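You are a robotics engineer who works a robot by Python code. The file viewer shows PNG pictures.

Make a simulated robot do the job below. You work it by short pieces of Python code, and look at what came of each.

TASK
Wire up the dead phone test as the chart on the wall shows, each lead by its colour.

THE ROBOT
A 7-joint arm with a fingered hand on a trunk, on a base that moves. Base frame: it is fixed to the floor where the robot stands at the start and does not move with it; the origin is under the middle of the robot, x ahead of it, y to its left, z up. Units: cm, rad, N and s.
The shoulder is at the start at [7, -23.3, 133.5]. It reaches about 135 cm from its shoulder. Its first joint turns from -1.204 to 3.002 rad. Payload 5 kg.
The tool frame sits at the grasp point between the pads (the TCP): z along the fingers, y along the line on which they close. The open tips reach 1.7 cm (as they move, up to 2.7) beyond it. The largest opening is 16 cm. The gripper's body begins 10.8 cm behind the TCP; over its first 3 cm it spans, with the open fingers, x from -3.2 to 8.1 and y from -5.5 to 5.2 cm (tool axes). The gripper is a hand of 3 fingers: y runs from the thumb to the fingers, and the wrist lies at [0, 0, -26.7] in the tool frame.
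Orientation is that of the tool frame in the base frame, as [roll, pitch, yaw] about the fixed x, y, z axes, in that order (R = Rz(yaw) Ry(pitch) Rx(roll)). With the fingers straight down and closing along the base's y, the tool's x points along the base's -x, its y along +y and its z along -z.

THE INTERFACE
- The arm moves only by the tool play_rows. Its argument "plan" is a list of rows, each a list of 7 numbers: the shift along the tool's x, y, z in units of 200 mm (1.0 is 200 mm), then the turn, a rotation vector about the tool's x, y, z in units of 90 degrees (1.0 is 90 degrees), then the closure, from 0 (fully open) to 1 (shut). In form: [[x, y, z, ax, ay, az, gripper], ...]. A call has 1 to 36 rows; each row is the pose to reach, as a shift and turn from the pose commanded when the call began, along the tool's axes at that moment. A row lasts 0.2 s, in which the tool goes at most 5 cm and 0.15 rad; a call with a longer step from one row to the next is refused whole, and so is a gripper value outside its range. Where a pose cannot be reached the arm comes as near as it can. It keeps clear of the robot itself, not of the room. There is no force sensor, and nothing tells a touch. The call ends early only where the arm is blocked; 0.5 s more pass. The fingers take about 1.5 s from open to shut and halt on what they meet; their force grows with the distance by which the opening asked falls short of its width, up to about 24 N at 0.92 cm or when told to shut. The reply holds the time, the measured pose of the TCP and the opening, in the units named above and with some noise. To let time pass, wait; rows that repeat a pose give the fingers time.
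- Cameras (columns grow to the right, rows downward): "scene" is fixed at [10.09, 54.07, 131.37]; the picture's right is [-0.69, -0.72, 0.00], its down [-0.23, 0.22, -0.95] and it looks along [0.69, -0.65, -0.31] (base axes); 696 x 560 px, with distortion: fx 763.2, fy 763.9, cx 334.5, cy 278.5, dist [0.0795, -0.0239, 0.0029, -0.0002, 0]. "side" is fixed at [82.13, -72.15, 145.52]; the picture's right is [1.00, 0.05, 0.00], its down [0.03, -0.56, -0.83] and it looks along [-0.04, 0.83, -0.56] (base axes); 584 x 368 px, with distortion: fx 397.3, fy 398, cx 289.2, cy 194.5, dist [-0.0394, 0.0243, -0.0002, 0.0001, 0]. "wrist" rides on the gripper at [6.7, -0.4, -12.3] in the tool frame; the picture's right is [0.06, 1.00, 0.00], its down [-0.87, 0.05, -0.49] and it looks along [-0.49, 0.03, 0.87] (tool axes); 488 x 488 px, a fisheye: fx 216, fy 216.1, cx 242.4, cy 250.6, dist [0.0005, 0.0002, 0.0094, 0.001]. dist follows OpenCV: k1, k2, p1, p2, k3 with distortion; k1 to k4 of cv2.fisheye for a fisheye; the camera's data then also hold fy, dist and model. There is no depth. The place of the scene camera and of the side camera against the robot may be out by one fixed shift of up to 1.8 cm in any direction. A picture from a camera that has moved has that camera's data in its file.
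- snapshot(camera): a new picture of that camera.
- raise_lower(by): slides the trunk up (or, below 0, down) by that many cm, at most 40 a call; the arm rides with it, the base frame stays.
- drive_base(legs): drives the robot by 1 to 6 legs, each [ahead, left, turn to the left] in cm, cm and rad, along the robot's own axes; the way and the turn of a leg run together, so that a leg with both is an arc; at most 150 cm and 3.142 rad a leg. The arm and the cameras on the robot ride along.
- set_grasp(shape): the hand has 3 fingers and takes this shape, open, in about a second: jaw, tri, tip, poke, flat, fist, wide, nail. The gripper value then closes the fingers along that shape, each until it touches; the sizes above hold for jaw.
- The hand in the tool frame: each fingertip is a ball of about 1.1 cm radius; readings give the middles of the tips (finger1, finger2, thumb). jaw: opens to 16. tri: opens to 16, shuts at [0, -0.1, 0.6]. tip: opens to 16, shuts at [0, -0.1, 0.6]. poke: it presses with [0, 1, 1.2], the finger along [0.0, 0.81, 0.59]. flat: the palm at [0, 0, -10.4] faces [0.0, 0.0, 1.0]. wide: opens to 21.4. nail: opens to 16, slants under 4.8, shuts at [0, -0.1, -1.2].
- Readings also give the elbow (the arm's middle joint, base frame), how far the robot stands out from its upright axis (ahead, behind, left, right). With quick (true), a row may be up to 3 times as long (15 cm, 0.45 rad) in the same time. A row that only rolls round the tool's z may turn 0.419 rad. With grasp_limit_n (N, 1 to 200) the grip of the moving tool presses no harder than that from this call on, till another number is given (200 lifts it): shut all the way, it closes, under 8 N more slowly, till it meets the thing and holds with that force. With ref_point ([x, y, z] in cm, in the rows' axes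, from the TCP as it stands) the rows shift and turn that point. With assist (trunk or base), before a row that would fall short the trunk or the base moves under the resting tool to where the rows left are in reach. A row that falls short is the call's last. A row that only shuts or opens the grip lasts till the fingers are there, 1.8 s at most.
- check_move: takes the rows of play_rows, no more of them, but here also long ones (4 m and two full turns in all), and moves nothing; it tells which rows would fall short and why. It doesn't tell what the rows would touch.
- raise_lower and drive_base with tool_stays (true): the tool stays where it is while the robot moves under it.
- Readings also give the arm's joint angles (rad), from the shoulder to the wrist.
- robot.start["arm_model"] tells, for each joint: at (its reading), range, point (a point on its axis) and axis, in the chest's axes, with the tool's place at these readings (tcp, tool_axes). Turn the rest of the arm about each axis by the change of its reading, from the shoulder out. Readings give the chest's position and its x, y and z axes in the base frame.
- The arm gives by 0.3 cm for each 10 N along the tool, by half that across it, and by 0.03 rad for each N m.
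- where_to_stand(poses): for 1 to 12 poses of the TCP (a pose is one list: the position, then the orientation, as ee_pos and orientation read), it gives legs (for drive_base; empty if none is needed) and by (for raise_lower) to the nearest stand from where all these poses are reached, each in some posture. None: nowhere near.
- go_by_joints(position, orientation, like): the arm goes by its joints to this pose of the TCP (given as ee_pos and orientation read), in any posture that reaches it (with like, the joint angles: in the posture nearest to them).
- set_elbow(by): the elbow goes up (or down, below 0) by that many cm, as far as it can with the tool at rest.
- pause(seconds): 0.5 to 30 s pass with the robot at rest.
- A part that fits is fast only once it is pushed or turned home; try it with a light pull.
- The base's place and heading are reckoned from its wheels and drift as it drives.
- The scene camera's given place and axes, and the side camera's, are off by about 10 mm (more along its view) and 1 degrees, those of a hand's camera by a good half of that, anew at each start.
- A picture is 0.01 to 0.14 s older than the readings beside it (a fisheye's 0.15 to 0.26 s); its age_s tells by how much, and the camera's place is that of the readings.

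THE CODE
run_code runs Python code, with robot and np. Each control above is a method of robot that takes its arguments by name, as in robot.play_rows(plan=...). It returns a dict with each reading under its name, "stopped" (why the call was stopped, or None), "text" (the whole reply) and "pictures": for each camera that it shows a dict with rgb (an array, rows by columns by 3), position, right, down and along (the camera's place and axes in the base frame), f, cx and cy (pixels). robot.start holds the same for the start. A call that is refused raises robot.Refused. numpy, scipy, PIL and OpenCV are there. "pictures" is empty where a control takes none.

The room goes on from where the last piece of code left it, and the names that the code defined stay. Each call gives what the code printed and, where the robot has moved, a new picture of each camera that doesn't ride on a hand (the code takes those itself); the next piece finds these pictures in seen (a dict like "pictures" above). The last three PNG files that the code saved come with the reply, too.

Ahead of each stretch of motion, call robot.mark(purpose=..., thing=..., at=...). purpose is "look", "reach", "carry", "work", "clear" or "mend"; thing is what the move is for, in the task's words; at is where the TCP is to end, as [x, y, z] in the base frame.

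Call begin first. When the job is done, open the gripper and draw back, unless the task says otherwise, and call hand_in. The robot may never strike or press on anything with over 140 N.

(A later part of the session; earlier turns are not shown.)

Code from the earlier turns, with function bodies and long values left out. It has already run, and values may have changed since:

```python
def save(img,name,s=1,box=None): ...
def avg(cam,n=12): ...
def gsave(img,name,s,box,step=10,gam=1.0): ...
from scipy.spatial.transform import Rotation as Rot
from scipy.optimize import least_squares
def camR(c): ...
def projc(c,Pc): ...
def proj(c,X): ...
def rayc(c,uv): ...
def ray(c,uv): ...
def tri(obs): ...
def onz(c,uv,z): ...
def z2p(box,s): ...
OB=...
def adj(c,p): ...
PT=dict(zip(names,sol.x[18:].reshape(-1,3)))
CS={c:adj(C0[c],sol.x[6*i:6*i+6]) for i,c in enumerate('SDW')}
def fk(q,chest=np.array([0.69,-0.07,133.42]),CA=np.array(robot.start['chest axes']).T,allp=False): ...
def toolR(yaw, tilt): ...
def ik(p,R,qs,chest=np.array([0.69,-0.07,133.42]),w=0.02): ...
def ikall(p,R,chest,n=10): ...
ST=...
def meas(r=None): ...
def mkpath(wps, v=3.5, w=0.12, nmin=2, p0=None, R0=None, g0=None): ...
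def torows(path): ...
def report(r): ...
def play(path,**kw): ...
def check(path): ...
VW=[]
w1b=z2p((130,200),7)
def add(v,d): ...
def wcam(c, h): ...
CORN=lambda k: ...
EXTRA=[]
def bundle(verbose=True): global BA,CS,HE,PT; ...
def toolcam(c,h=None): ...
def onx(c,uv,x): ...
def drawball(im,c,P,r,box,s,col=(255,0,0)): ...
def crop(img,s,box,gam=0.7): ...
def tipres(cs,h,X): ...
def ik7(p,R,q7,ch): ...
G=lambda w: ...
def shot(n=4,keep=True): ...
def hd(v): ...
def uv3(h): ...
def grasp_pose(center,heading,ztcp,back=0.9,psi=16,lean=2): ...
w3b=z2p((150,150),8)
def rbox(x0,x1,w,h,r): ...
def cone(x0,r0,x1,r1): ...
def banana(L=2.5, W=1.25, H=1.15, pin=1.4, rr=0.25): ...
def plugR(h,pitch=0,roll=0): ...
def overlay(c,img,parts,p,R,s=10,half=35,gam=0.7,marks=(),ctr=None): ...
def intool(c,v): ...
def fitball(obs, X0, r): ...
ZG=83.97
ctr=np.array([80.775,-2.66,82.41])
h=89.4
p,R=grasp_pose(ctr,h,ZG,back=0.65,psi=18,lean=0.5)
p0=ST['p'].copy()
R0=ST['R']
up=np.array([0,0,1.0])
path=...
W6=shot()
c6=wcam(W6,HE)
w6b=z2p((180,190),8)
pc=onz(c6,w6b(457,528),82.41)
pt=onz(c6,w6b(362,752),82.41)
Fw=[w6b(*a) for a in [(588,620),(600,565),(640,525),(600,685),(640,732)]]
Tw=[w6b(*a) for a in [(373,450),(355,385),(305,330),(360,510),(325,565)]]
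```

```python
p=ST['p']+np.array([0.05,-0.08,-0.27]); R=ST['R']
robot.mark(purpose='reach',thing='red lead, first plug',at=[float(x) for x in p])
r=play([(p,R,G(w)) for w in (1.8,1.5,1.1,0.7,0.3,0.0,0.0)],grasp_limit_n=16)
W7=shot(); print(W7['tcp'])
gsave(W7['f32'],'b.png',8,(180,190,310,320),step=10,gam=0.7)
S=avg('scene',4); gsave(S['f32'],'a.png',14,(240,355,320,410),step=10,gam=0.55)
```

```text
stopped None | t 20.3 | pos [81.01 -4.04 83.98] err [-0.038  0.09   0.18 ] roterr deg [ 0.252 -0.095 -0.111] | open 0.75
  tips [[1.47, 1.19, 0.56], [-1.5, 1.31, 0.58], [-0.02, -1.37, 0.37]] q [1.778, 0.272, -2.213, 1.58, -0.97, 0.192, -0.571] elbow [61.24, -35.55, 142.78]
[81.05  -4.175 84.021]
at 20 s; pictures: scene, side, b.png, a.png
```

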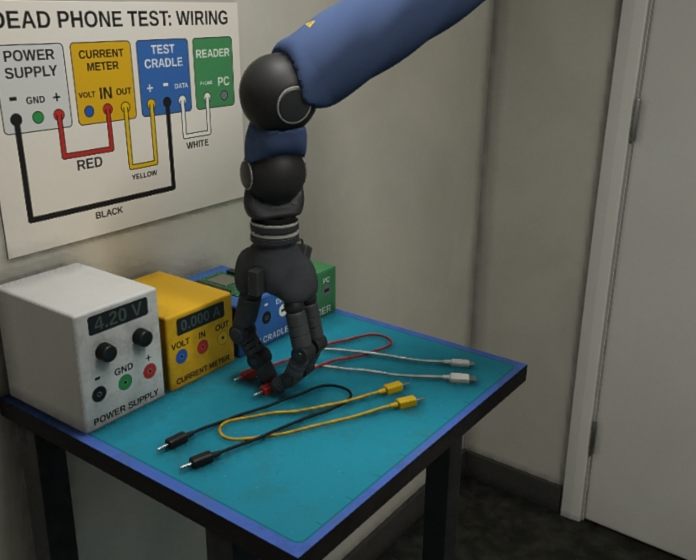

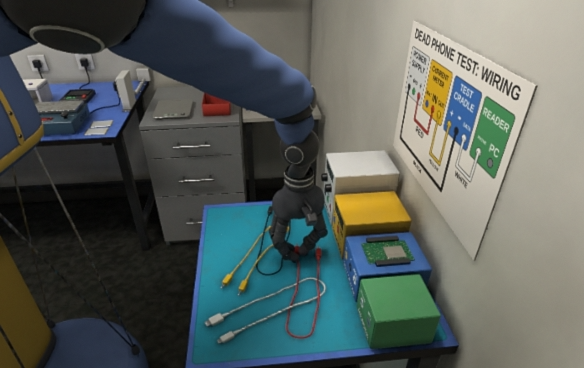

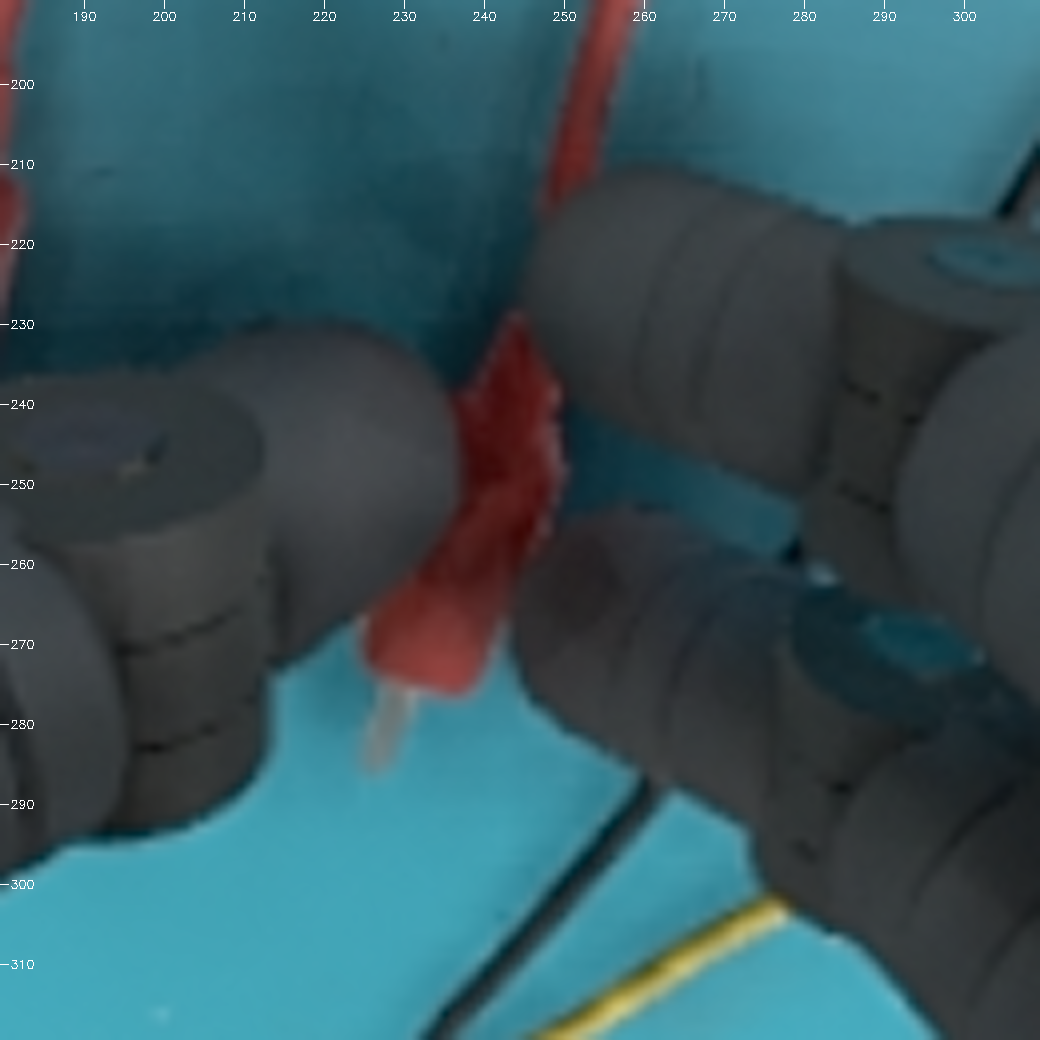

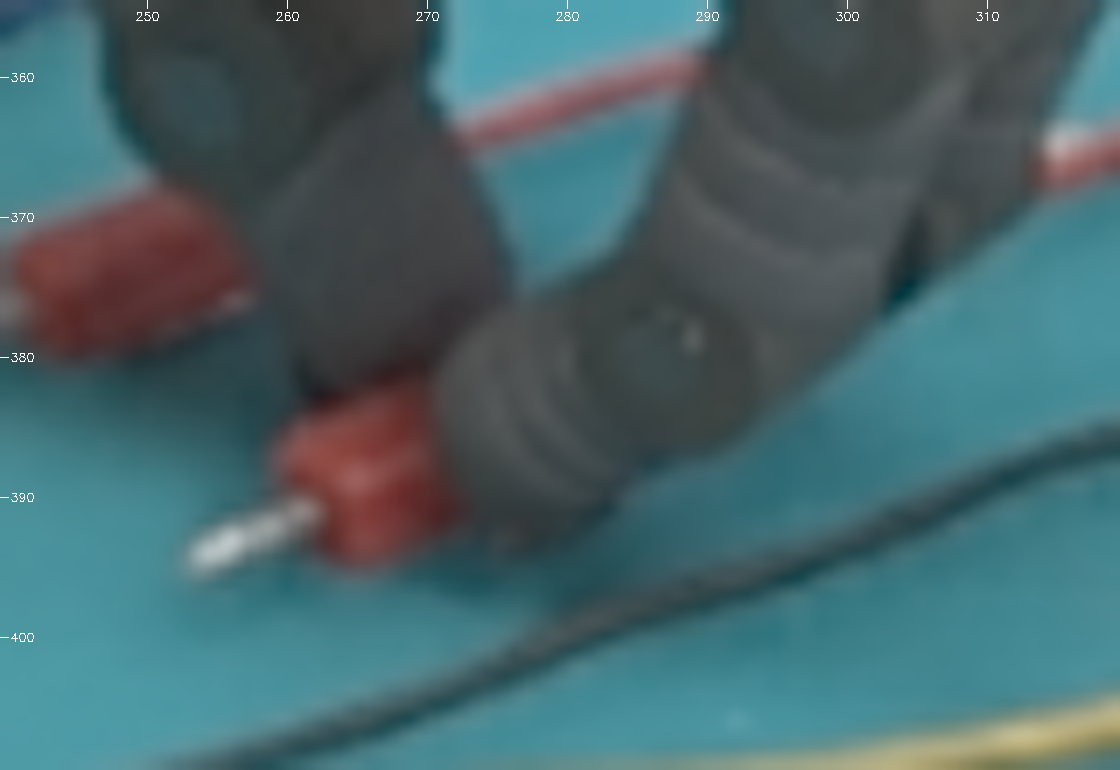

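```python
p0=ST['p'].copy(); R=ST['R']
robot.mark(purpose='carry',thing='red lead, first plug, to the supply +',at=[86.3,9.6,87.8])
path=[(p0+np.array([0,y,z]),R,1.0) for y,z in [(0,0.3),(0,0.9),(0.1,1.7),(0.3,2.6),(0.7,3.4),(1.1,3.9),(1.3,4.1)]]
r=play(path)
```

```text
stopped None | t 22.2 | pos [81.03 -2.86 88.05] err [-0.018 -0.03   0.15 ] roterr deg [ 0.252 -0.095 -0.111] | open 0.02
  tips [[1.5, 0.48, 0.47], [-1.51, 0.47, 0.54], [0.02, -0.51, 0.22]] q [1.829, 0.264, -2.197, 1.599, -0.993, 0.232, -0.546] elbow [60.82, -35.14, 145.51]
at 22 s; pictures: scene, side
```

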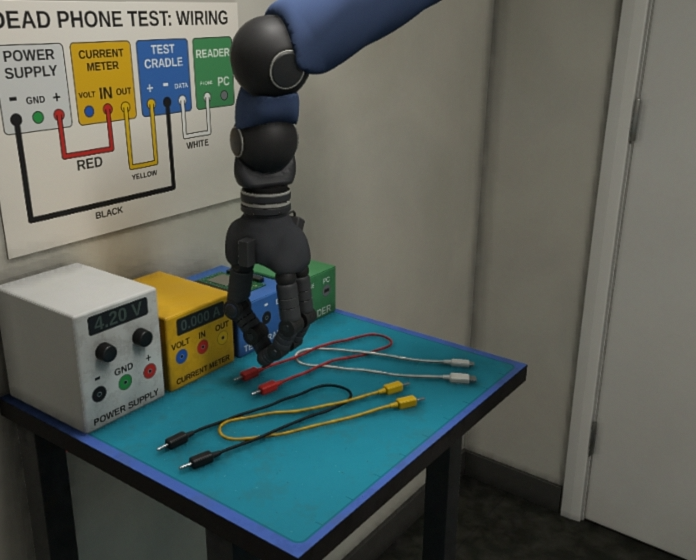

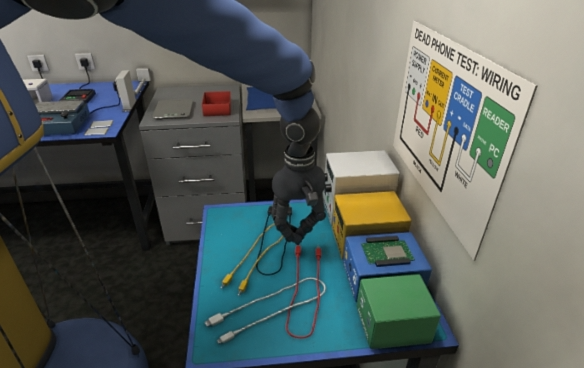

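```python
W8=shot(); print(W8['tcp'])
gsave(W8['f32'],'b.png',8,(180,190,310,320),step=10,gam=0.7)
S=avg('scene',4); gsave(S['f32'],'a.png',12,(225,320,325,405),step=10,gam=0.55)
```

```text
[81.105 -2.781 88.099]
at 22 s; pictures: b.png, a.png
```

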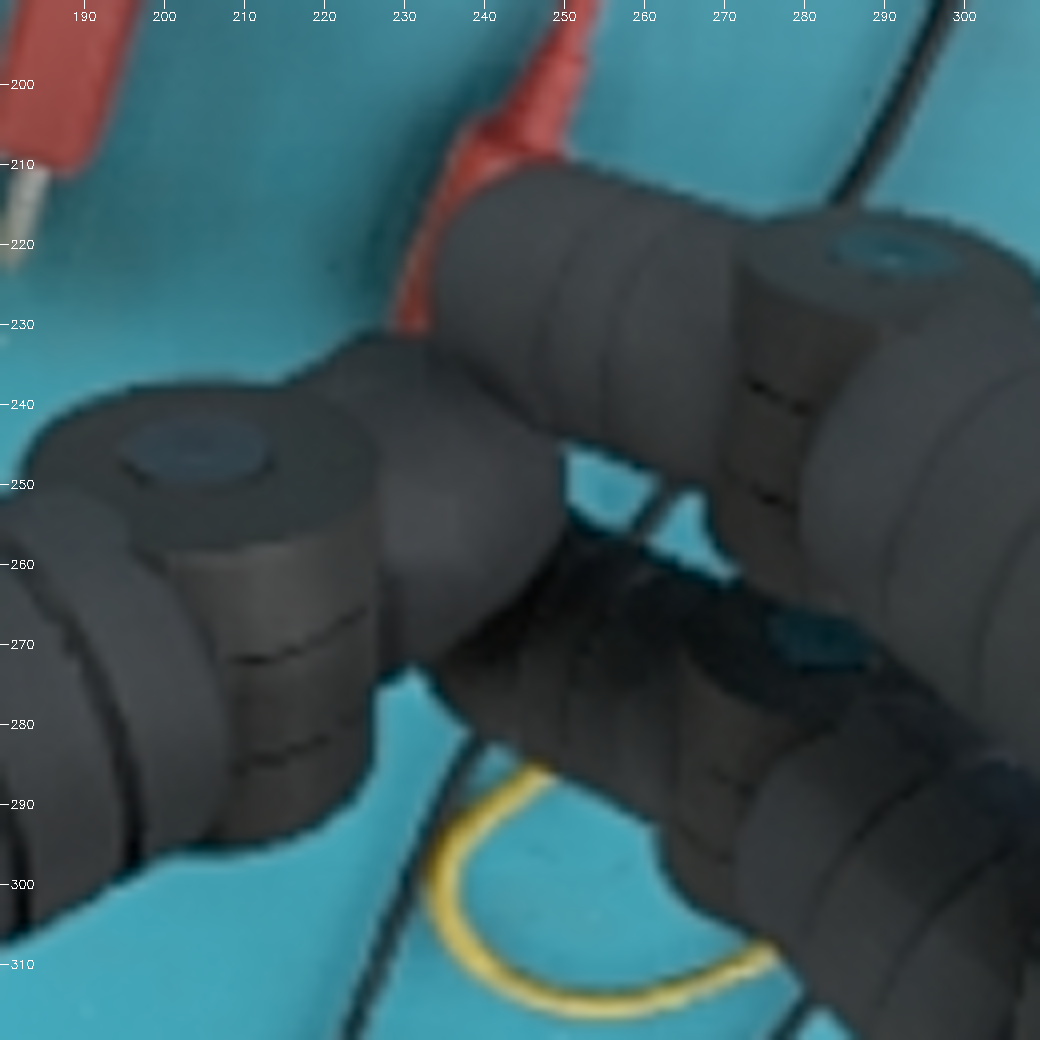

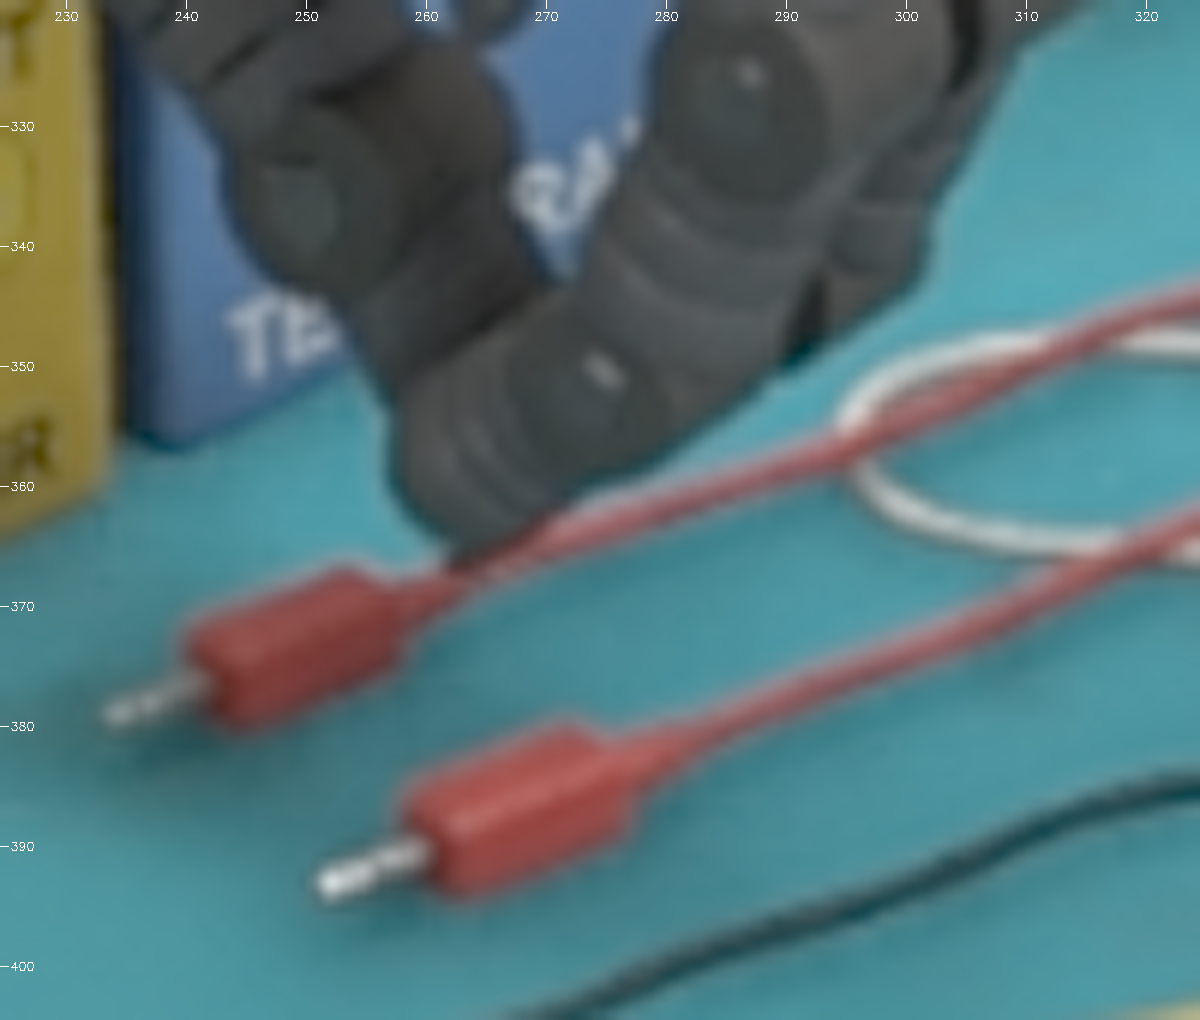

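```python
ctr=np.array([80.8,-2.55,82.41]); h=90.0
def grasp_pose(center,heading,dz,back=0.45,psi=12,lean=7,roll=0):
    # nail shape; dz: height of the pinch's nails over the mat
    R=Rot.from_rotvec(np.radians(roll)*uv3(heading)).as_matrix()@Rot.from_rotvec(-np.radians(lean)*uv3(heading+90)).as_matrix()@toolR(heading+psi,0)
    pc=np.array(center,float)-back*uv3(heading); pc[2]=ZN+dz+1.2
    return pc-R@np.array([-0.75,0,-1.2]),R
ZN=82.08
p,R=grasp_pose(ctr,h,2.3); print(p)
robot.mark(purpose='mend',thing='red lead, first plug',at=[float(x) for x in p])
r=play(mkpath([([77.5,-3.6,88],R,G(6))],v=2.5))
r=robot.set_grasp(shape='nail'); ST['last']=r; ST['g']=0.0; print(r['fingertips'],r['gripper_width'])
p0=ST['p'].copy()
path=[(p0,R,G(11)),(p0,R,G(7)),(p0+(p-p0)*0.1,R,G(4))]+[(p0+(p-p0)*a,R,G(1.9)) for a in (0.25,0.45,0.65,0.82,0.94,1,1,1)]
r=play(path)
```

```text
[80.956 -3.582 84.3  ]
stopped None | t 23.4 | pos [77.33 -3.34 88.02] err [-0.17  0.26  0.02] roterr deg [ 0.141  0.026 -0.182] | open 5.87
  tips [[1.52, 3.98, 0.56], [-1.49, 4.09, 0.56], [-0.03, -4.04, 0.6]] q [1.81, 0.38, -2.147, 1.723, -0.939, 0.173, -0.442] elbow [59.13, -41.14, 144.44]
[[1.52, 9.05, 0.63], [-1.5, 8.91, 0.68], [0.0, -8.96, 0.54]] 15.91
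stopped None | t 28.7 | pos [80.91 -3.56 84.32] err [-0.046  0.022  0.02 ] roterr deg [ 0.141  0.026 -0.182] | open 1.94
  tips [[1.48, 2.0, -1.04], [-1.53, 1.99, -1.06], [-0.05, -2.19, -1.32]] q [1.77, 0.34, -2.182, 1.609, -0.902, 0.199, -0.497] elbow [60.44, -39.18, 141.67]
at 29 s; pictures: scene, side
```

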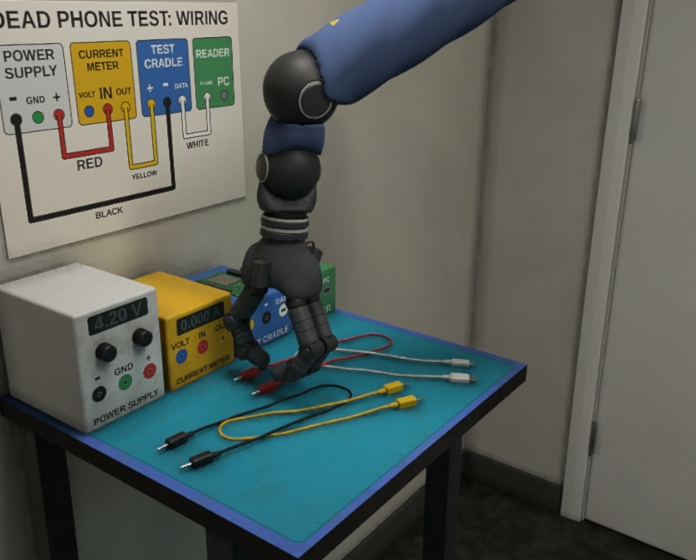

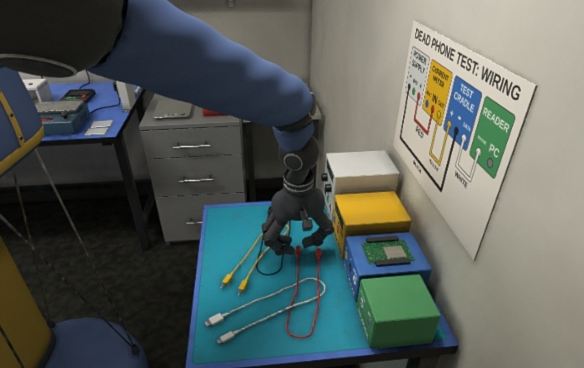

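```python
W9=shot(); print(W9['tcp'])
gsave(W9['f32'],'b.png',7,(140,180,340,330),step=10,gam=0.7)
S=avg('scene',4); gsave(S['f32'],'a.png',10,(215,320,345,410),step=10,gam=0.55)
```

```text
[81.032 -3.425 84.337]
at 29 s; pictures: b.png, a.png
```

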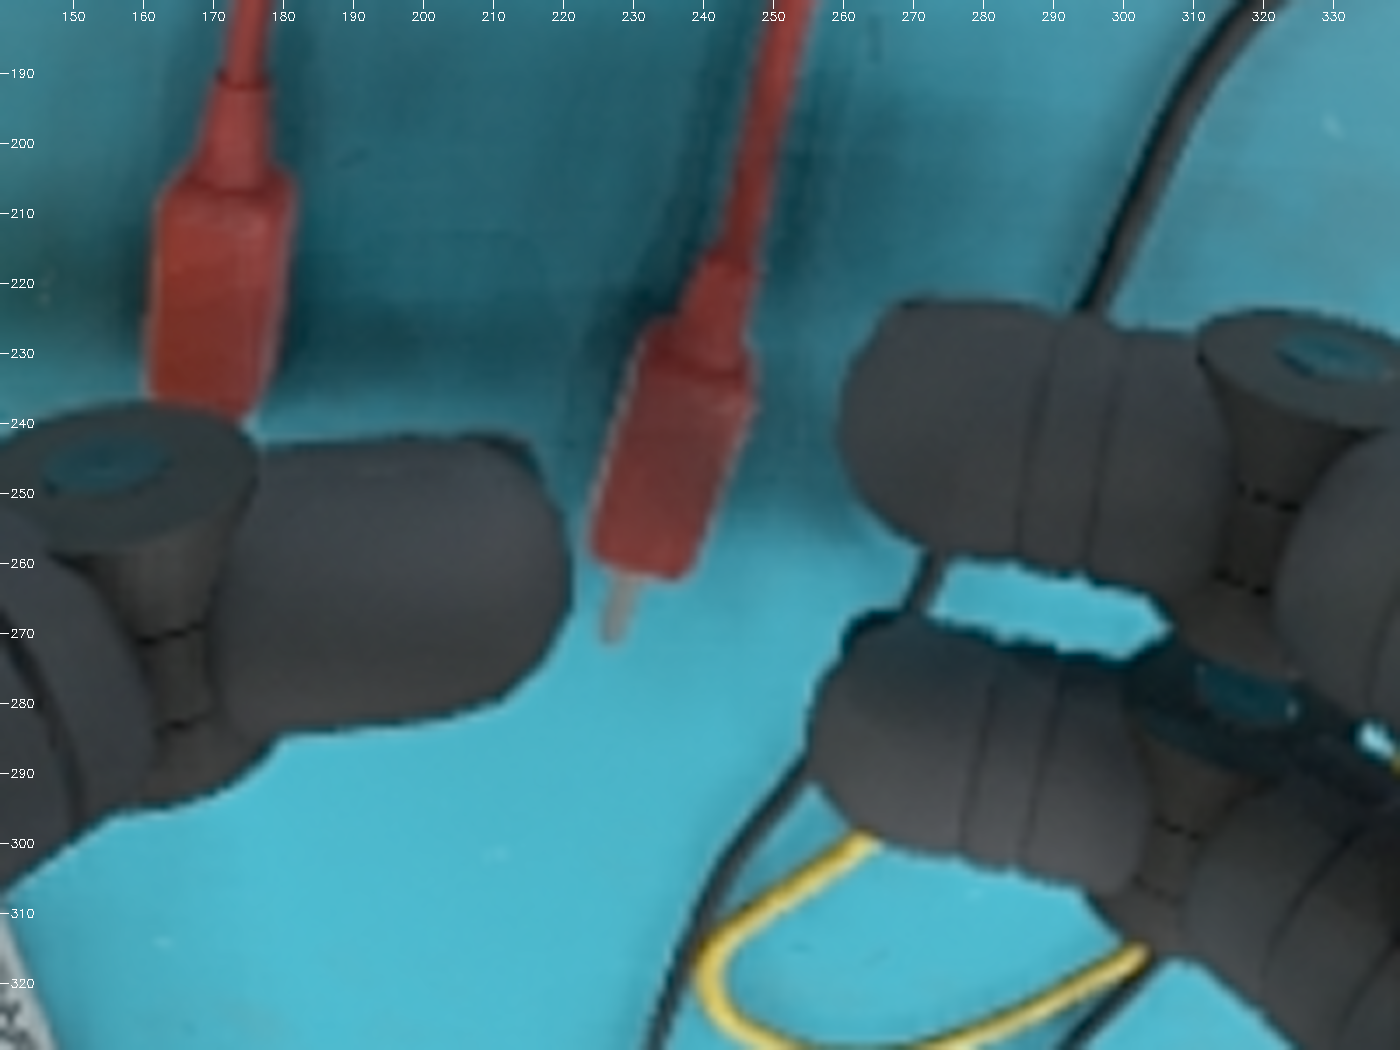

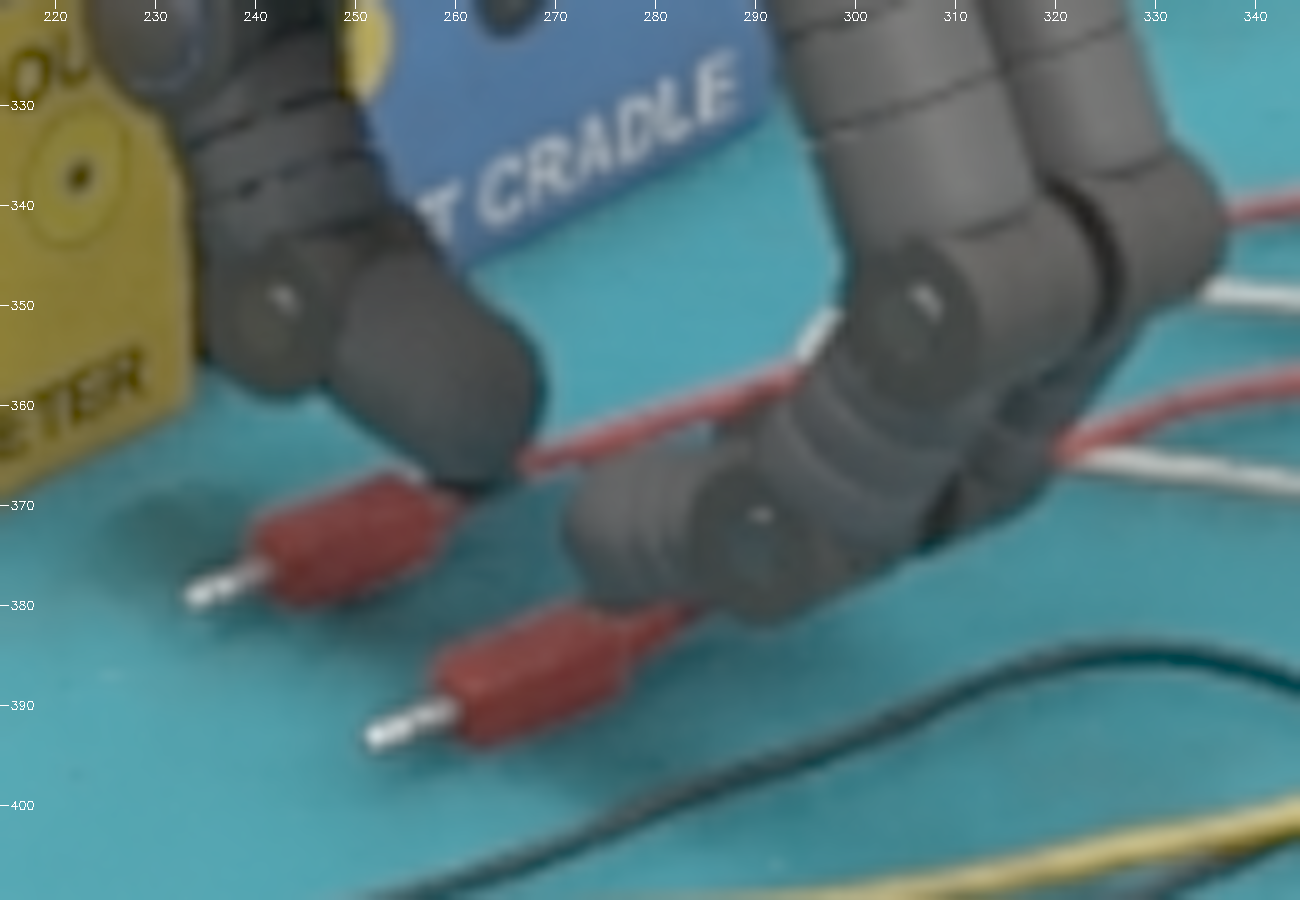

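```python
w9b=z2p((140,180),7); s9=z2p((215,320),10); S9=S
i9=len(VW)-1; i6=[i for i,c in enumerate(VW) if c is W6][0]
EDG=[(i9,'w',0,[w9b(*a) for a in [(838,425),(845,385),(848,475),(880,522),(915,548)]]),
     (i9,'w',1,[w9b(*a) for a in [(807,745),(815,695),(820,790),(860,830),(910,850)]]),
     (i9,'w',2,[w9b(*a) for a in [(572,578),(562,520),(555,640),(505,698),(450,717)]]),
     (i6,'w',1,Fw),(i6,'w',2,Tw),(i6,'w',0,[w6b(*a) for a in [(612,280),(630,220),(675,180),(630,355),(680,408)]]),
     (3,'w',0,[w3b(*a) for a in [(890,615),(903,555),(945,508),(903,675)]]),(3,'w',1,[w3b(*a) for a in [(860,930),(875,875),(915,843),(875,1000),(915,1045)]]),(3,'w',2,[w3b(*a) for a in [(578,755),(555,680),(505,638),(455,626),(560,835)]]),
     (1,'w',0,[w1b(*a) for a in [(985,285),(995,235),(1003,350),(1050,402)]]),(1,'w',1,[w1b(*a) for a in [(947,595),(957,548),(965,660),(1015,705)]]),(1,'w',2,[w1b(*a) for a in [(556,420),(548,370),(535,490),(485,545)]]),
     (i9,'s',2,[s9(*a) for a in [(546,395),(535,350),(505,318),(530,450)]]),(i9,'s',1,[s9(*a) for a in [(562,520),(572,480),(600,450),(572,570)]])]
def edgeres(cs,h,X,rT=1.15):
    r=[]
    for v,kind,i,pts in EDG:
        c=toolcam(VW[v],h) if kind=='w' else intool(cs['S'],v)
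        d=VW[v]['tips'][i]*[1,1,1]; d=np.r_[(1.5,-1.5,0)[i],d[1:]]-c['position']; L=np.linalg.norm(d); Rc=camR(c)
        for uv in pts:
            key=(kind,tuple(uv))
            if key not in RC: RC[key]=rayc(c,uv)
            r.append((np.arccos((Rc@RC[key])@d/L)-np.arcsin((1.1,1.1,rT)[i]/L))*c['f']/1.3)
    return np.array(r)
RC={}
add(i9,{'r1':w9b(215,300)}); del OB['r1'][i9]
EXTRA[:]=[edgeres]
bundle(False); print(BA.cost,HE*[1,1,1,57.3,57.3,57.3]); print((edgeres(CS,HE,None)*1.3).round(1))
for k in ['r1','r2','cmI','ps+','psBFL','tNL']: print(k,PT[k])
c9=wcam(W9,HE)
Xb,rr=tri([(c9,w9b(672,450)),(CS['S'],s9(529,674))]); print(Xb,rr); Xt,rr=tri([(c9,w9b(610,645)),(CS['S'],s9(367,742))]); print(Xt,rr,hd(Xt-Xb))
print([W9['tcp']+W9['Rt']@t for t in W9['tips']])
```

```text
60.63253021941914 [-0.012  0.048  0.846 -0.043 -0.264  0.177]
[-0.6 -1.1 -0.3 -0.   0.3 -0.8 -1.7 -0.1  0.1  0.6 -1.  -1.  -0.9  0.   0.4 -1.8 -1.2 -1.4 -1.3 -0.7  0.5  0.2  0.   0.4  1.  -0.5  0.1 -0.2 -1.4 -1.9 -1.1
 -0.6 -0.6 -1.3 -1.6 -0.7 -1.1 -1.9 -1.7 -0.9  0.3  0.6  0.5 -1.4  2.2  2.2  1.4  0.4  1.1  0.7  1.3  1.1 -2.9 -2.4 -2.9 -1.2 -0.3 -0.6 -0.7  0.6 -1.  -0.6
 -0.1 -0.8]
r1 [85.921 -3.284 82.477]
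r2 [81.1   -2.866 82.435]
cmI [90.523  0.982 86.28 ]
ps+ [89.084  9.834 86.318]
psBFL [87.857 19.321 81.894]
tNL [54.576 15.316 81.866]
[81.255 -2.599 82.424] [array([ 0.3, -0.2]), array([-0.2, -0.1])]
[81.261  0.107 82.464] [array([ 0.7, -0.4]), array([-0.4, -0.2])] 89.8794785066398
[array([79.379, -5.398, 85.141]), array([78.769, -2.475, 85.521]), array([83.164, -3.09 , 85.71 ])]
at 29 s; pictures: none, as the robot has not moved
```

```python
ZN=81.88
ctr=np.array([81.26,-2.6,82.45]); h=89.9
p,R=grasp_pose(ctr,h,0.38,back=0.4); print(p,[p+R@t for t in W9['tips']])
p=p+np.array([0.0,-0.05,-0.05])
robot.mark(purpose='reach',thing='red lead, first plug',at=[float(x) for x in p])
path=mkpath([(p,R,G(1.9))],v=0.9)
r=play(path+[(p,R,G(w)) for w in (1.9,1.5,1.1,0.7,0.3,0,0,0)],grasp_limit_n=8)
```

```text
[81.414 -3.582 82.18 ] [array([79.762, -5.556, 82.985]), array([79.151, -2.633, 83.364]), array([83.547, -3.246, 83.551])]
stopped None | t 32.0 | pos [81.37 -3.52 82.41] err [-0.044  0.112  0.28 ] roterr deg [ 0.142  0.026 -0.082] | open 0.65
  tips [[1.49, 1.19, -1.15], [-1.44, 1.29, -1.23], [-0.04, -1.43, -1.48]] q [1.742, 0.333, -2.187, 1.58, -0.89, 0.19, -0.515] elbow [60.69, -38.82, 140.49]
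at 32 s; pictures: scene, side
```

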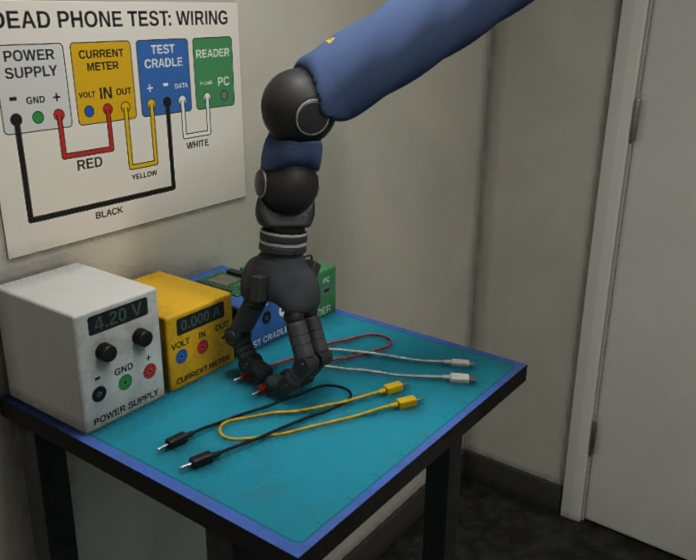

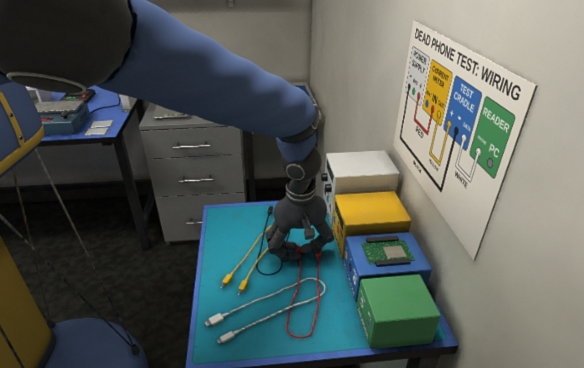

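```python
Wa=shot(); print(Wa['tcp'],[Wa['tcp']+Wa['Rt']@t for t in Wa['tips']])
gsave(Wa['f32'],'b.png',8,(170,200,320,330),step=10,gam=0.7)
S=avg('scene',4); gsave(S['f32'],'a.png',14,(230,350,320,410),step=10,gam=0.55)
```

```text
[81.538 -3.588 82.359] [array([80.683, -5.422, 83.289]), array([79.98 , -2.608, 83.723]), array([82.931, -3.44 , 83.868])]
at 32 s; pictures: b.png, a.png
```

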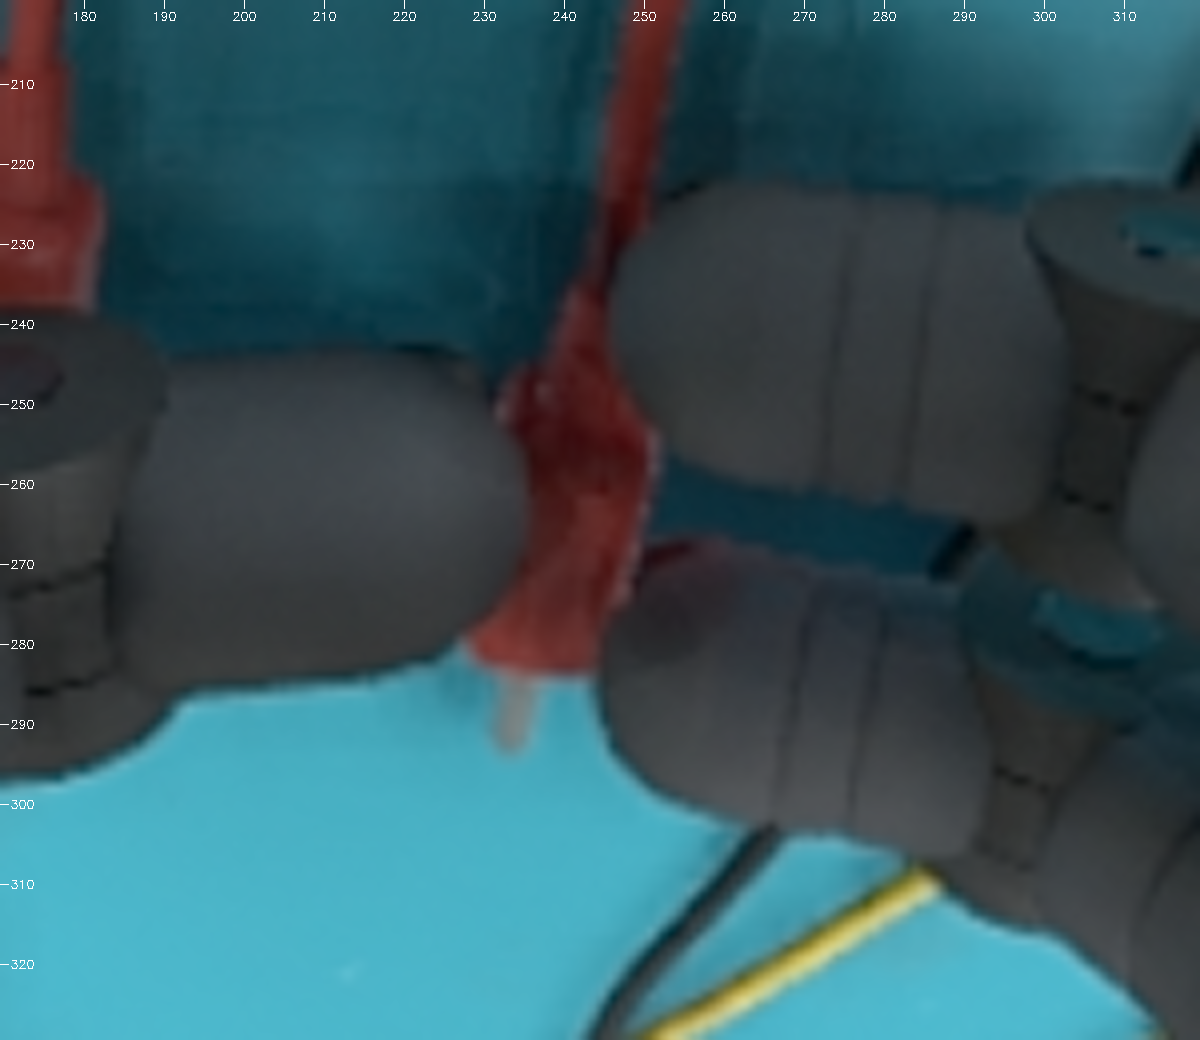

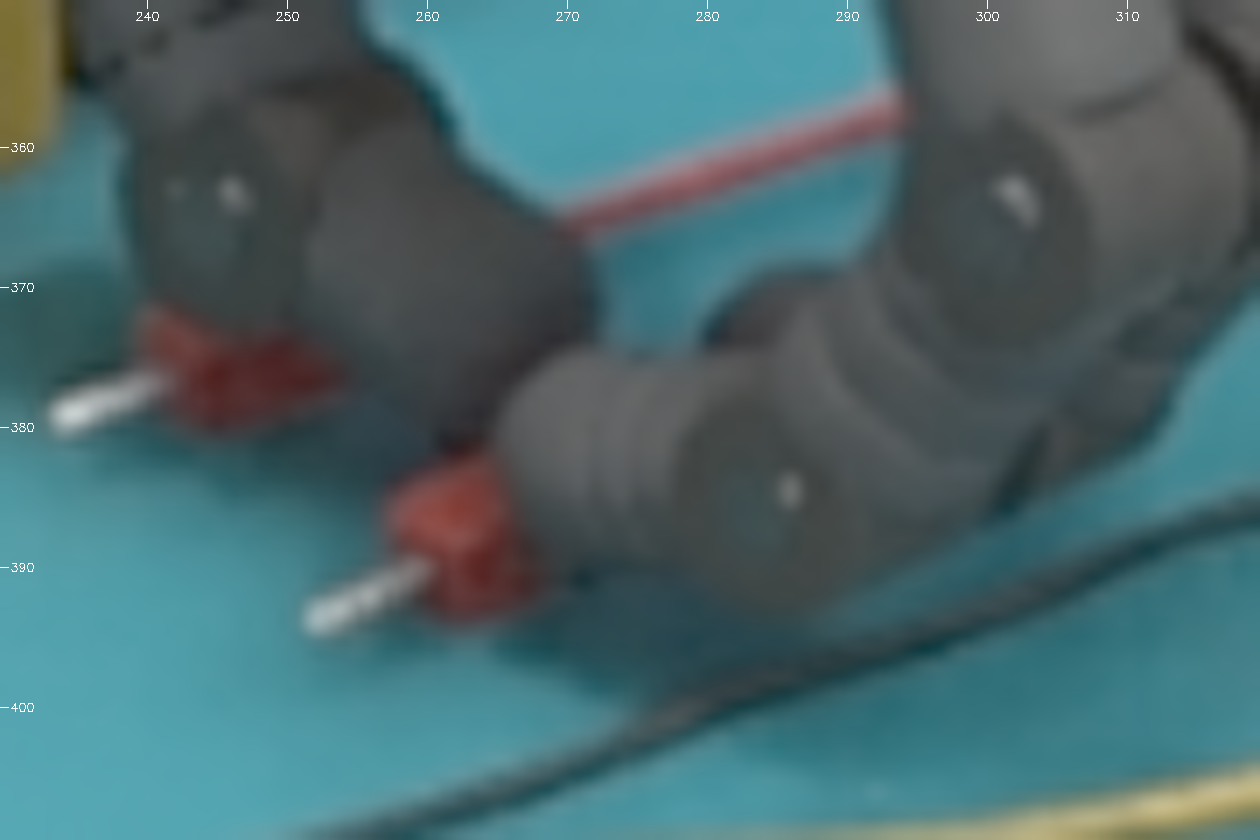

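```python
p=ST['p']+np.array([-0.05,-0.15,-0.5]); R=ST['R']; p0=ST['p'].copy()
robot.mark(purpose='mend',thing='red lead, first plug',at=[float(x) for x in p])
r=play([(p0,R,G(1.3)),(p0,R,G(1.5)),((p0+p)/2,R,G(1.5)),(p,R,G(1.5)),(p,R,G(1.4))]+[(p,R,G(w)) for w in (1.1,0.7,0.3,0,0,0)],grasp_limit_n=8)
```

```text
stopped None | t 35.3 | pos [81.51 -3.57 82.36] err [0.146 0.212 0.73 ] roterr deg [ 0.351 -0.685 -0.058] | open 0.74
  tips [[1.41, 1.31, -1.38], [-1.52, 1.28, -1.31], [-0.04, -1.58, -1.5]] q [1.74, 0.337, -2.187, 1.583, -0.883, 0.176, -0.518] elbow [60.55, -39.15, 140.08]
at 35 s; pictures: scene, side
```

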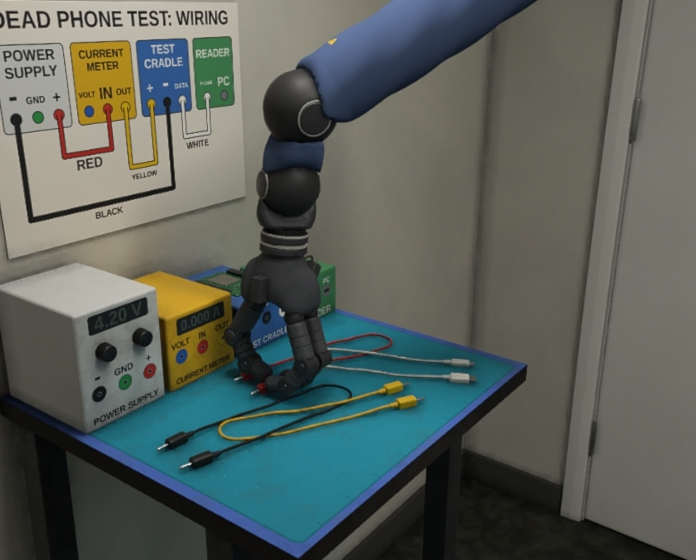

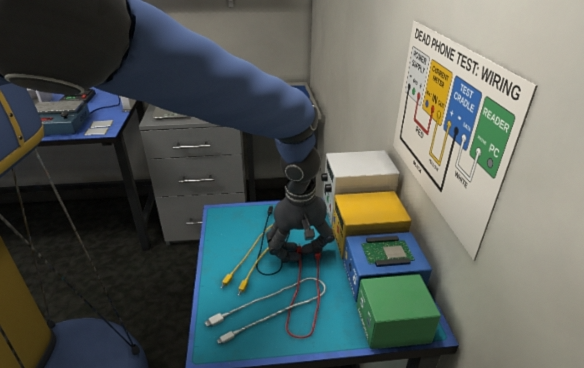

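```python
Wa=shot(); print(Wa['tcp'],[Wa['tcp']+Wa['Rt']@t for t in Wa['tips']])
gsave(Wa['f32'],'b.png',8,(170,200,320,330),step=10,gam=0.7)
S=avg('scene',4); gsave(S['f32'],'a.png',14,(230,350,320,410),step=10,gam=0.55)
```

```text
[81.653 -3.537 82.255] [array([80.649, -5.348, 83.404]), array([80.068, -2.489, 83.688]), array([83.171, -3.362, 83.808])]
at 35 s; pictures: b.png, a.png
```

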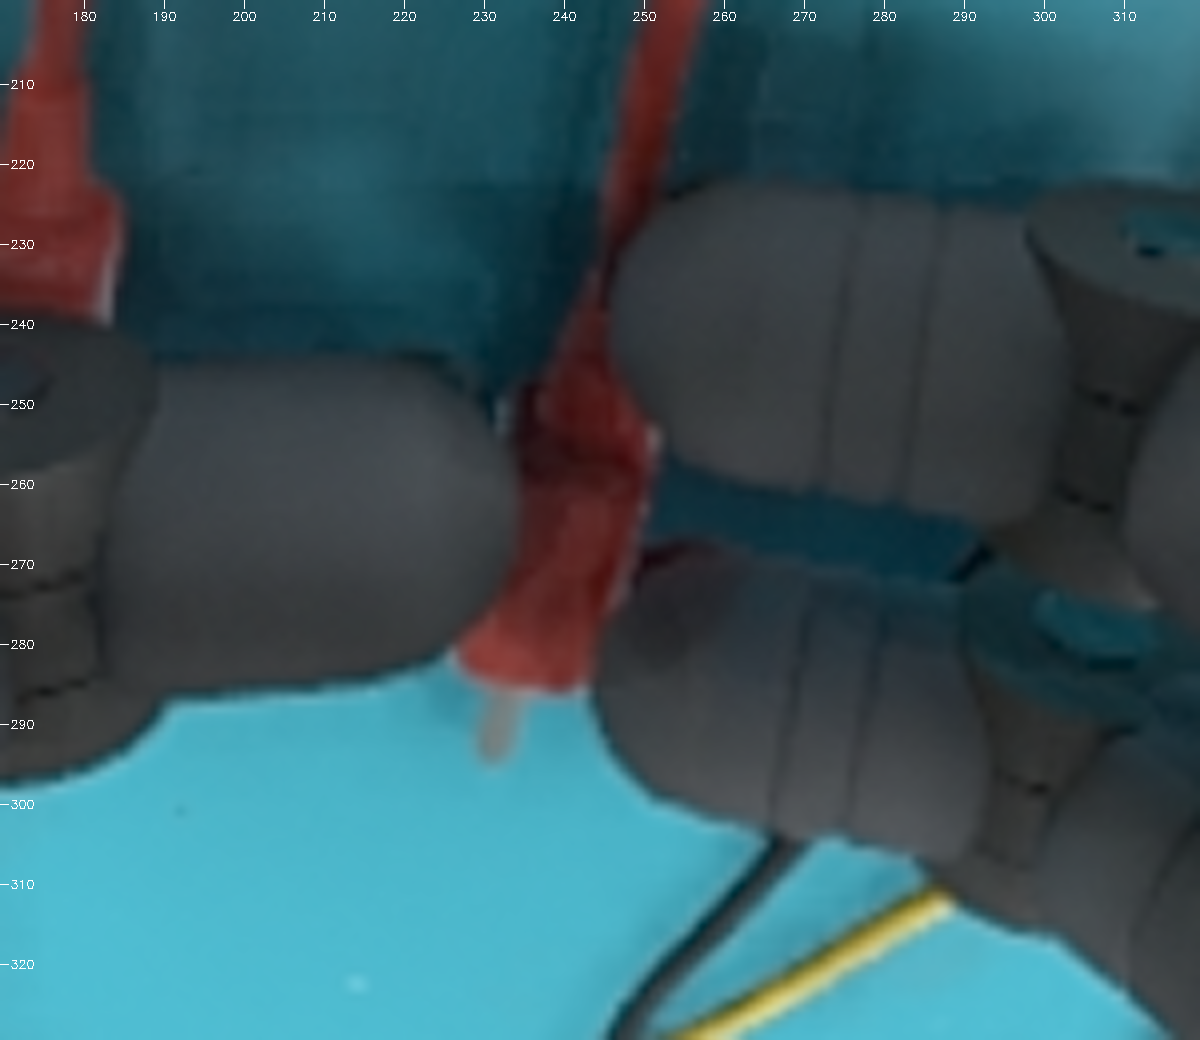

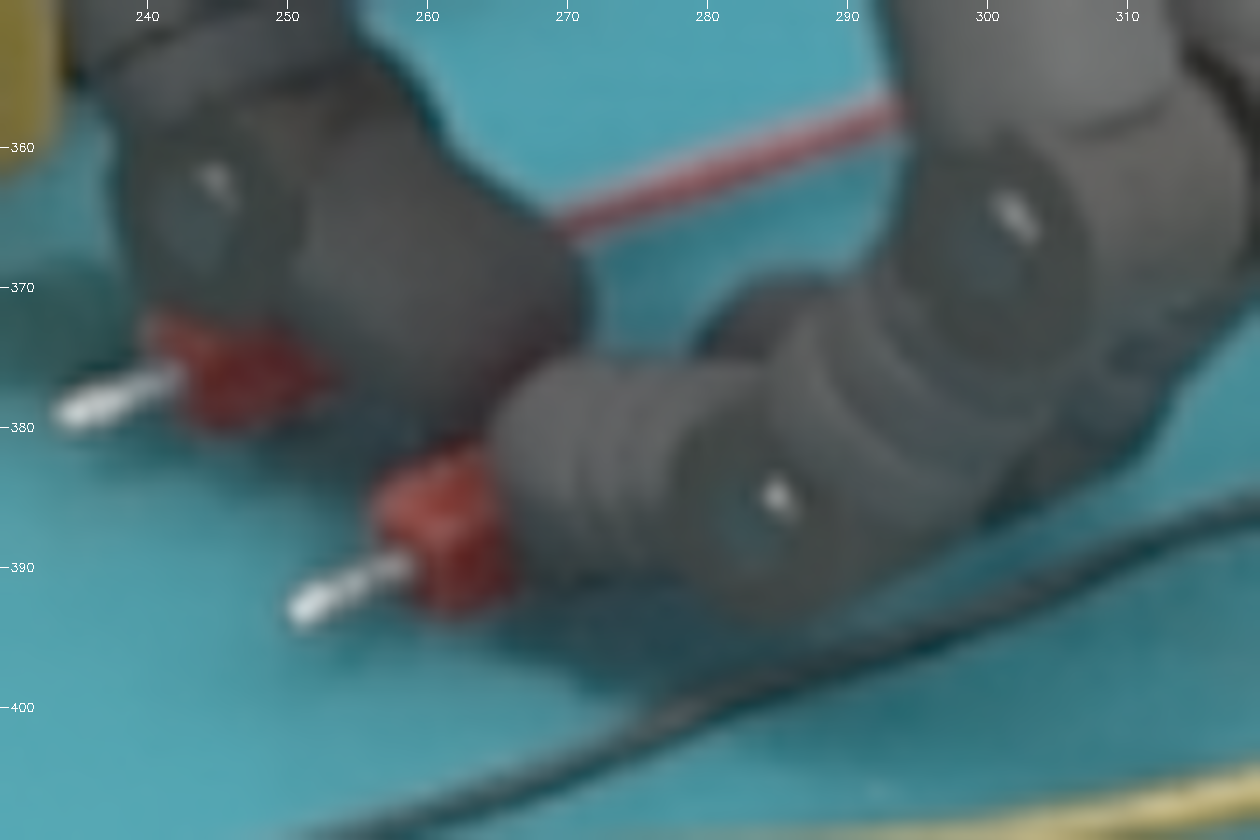

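```python
p0=ST['p'].copy(); R=ST['R']
robot.mark(purpose='carry',thing='red lead, first plug, to the supply +',at=[86.3,9.6,86.5])
path=[(p0+np.array([0,y,z]),R,1.0) for y,z in [(0,0.4),(0,0.8),(0,1.3),(0.1,2.0),(0.2,2.8),(0.4,3.5),(0.6,3.9)]]
r=play(path)
Wb=shot(); print(Wb['tcp'],[Wb['tcp']+Wb['Rt']@t for t in Wb['tips']])
gsave(Wb['f32'],'b.png',8,(170,200,320,330),step=10,gam=0.7)
S=avg('scene',4); gsave(S['f32'],'a.png',14,(225,335,315,400),step=10,gam=0.55)
```

```text
stopped None | t 37.1 | pos [81.42 -3.26 85.64] err [ 0.056 -0.078  0.11 ] roterr deg [ 0.13   0.081 -0.133] | open 0.66
  tips [[1.5, 1.36, -1.19], [-1.45, 1.34, -1.14], [0.0, -1.36, -1.35]] q [1.777, 0.342, -2.164, 1.602, -0.923, 0.209, -0.503] elbow [60.34, -39.19, 142.36]
[81.505 -3.317 85.578] [array([80.486, -5.199, 86.545]), array([79.893, -2.325, 86.849]), array([82.835, -3.201, 86.953])]
at 37 s; pictures: scene, side, b.png, a.png
```

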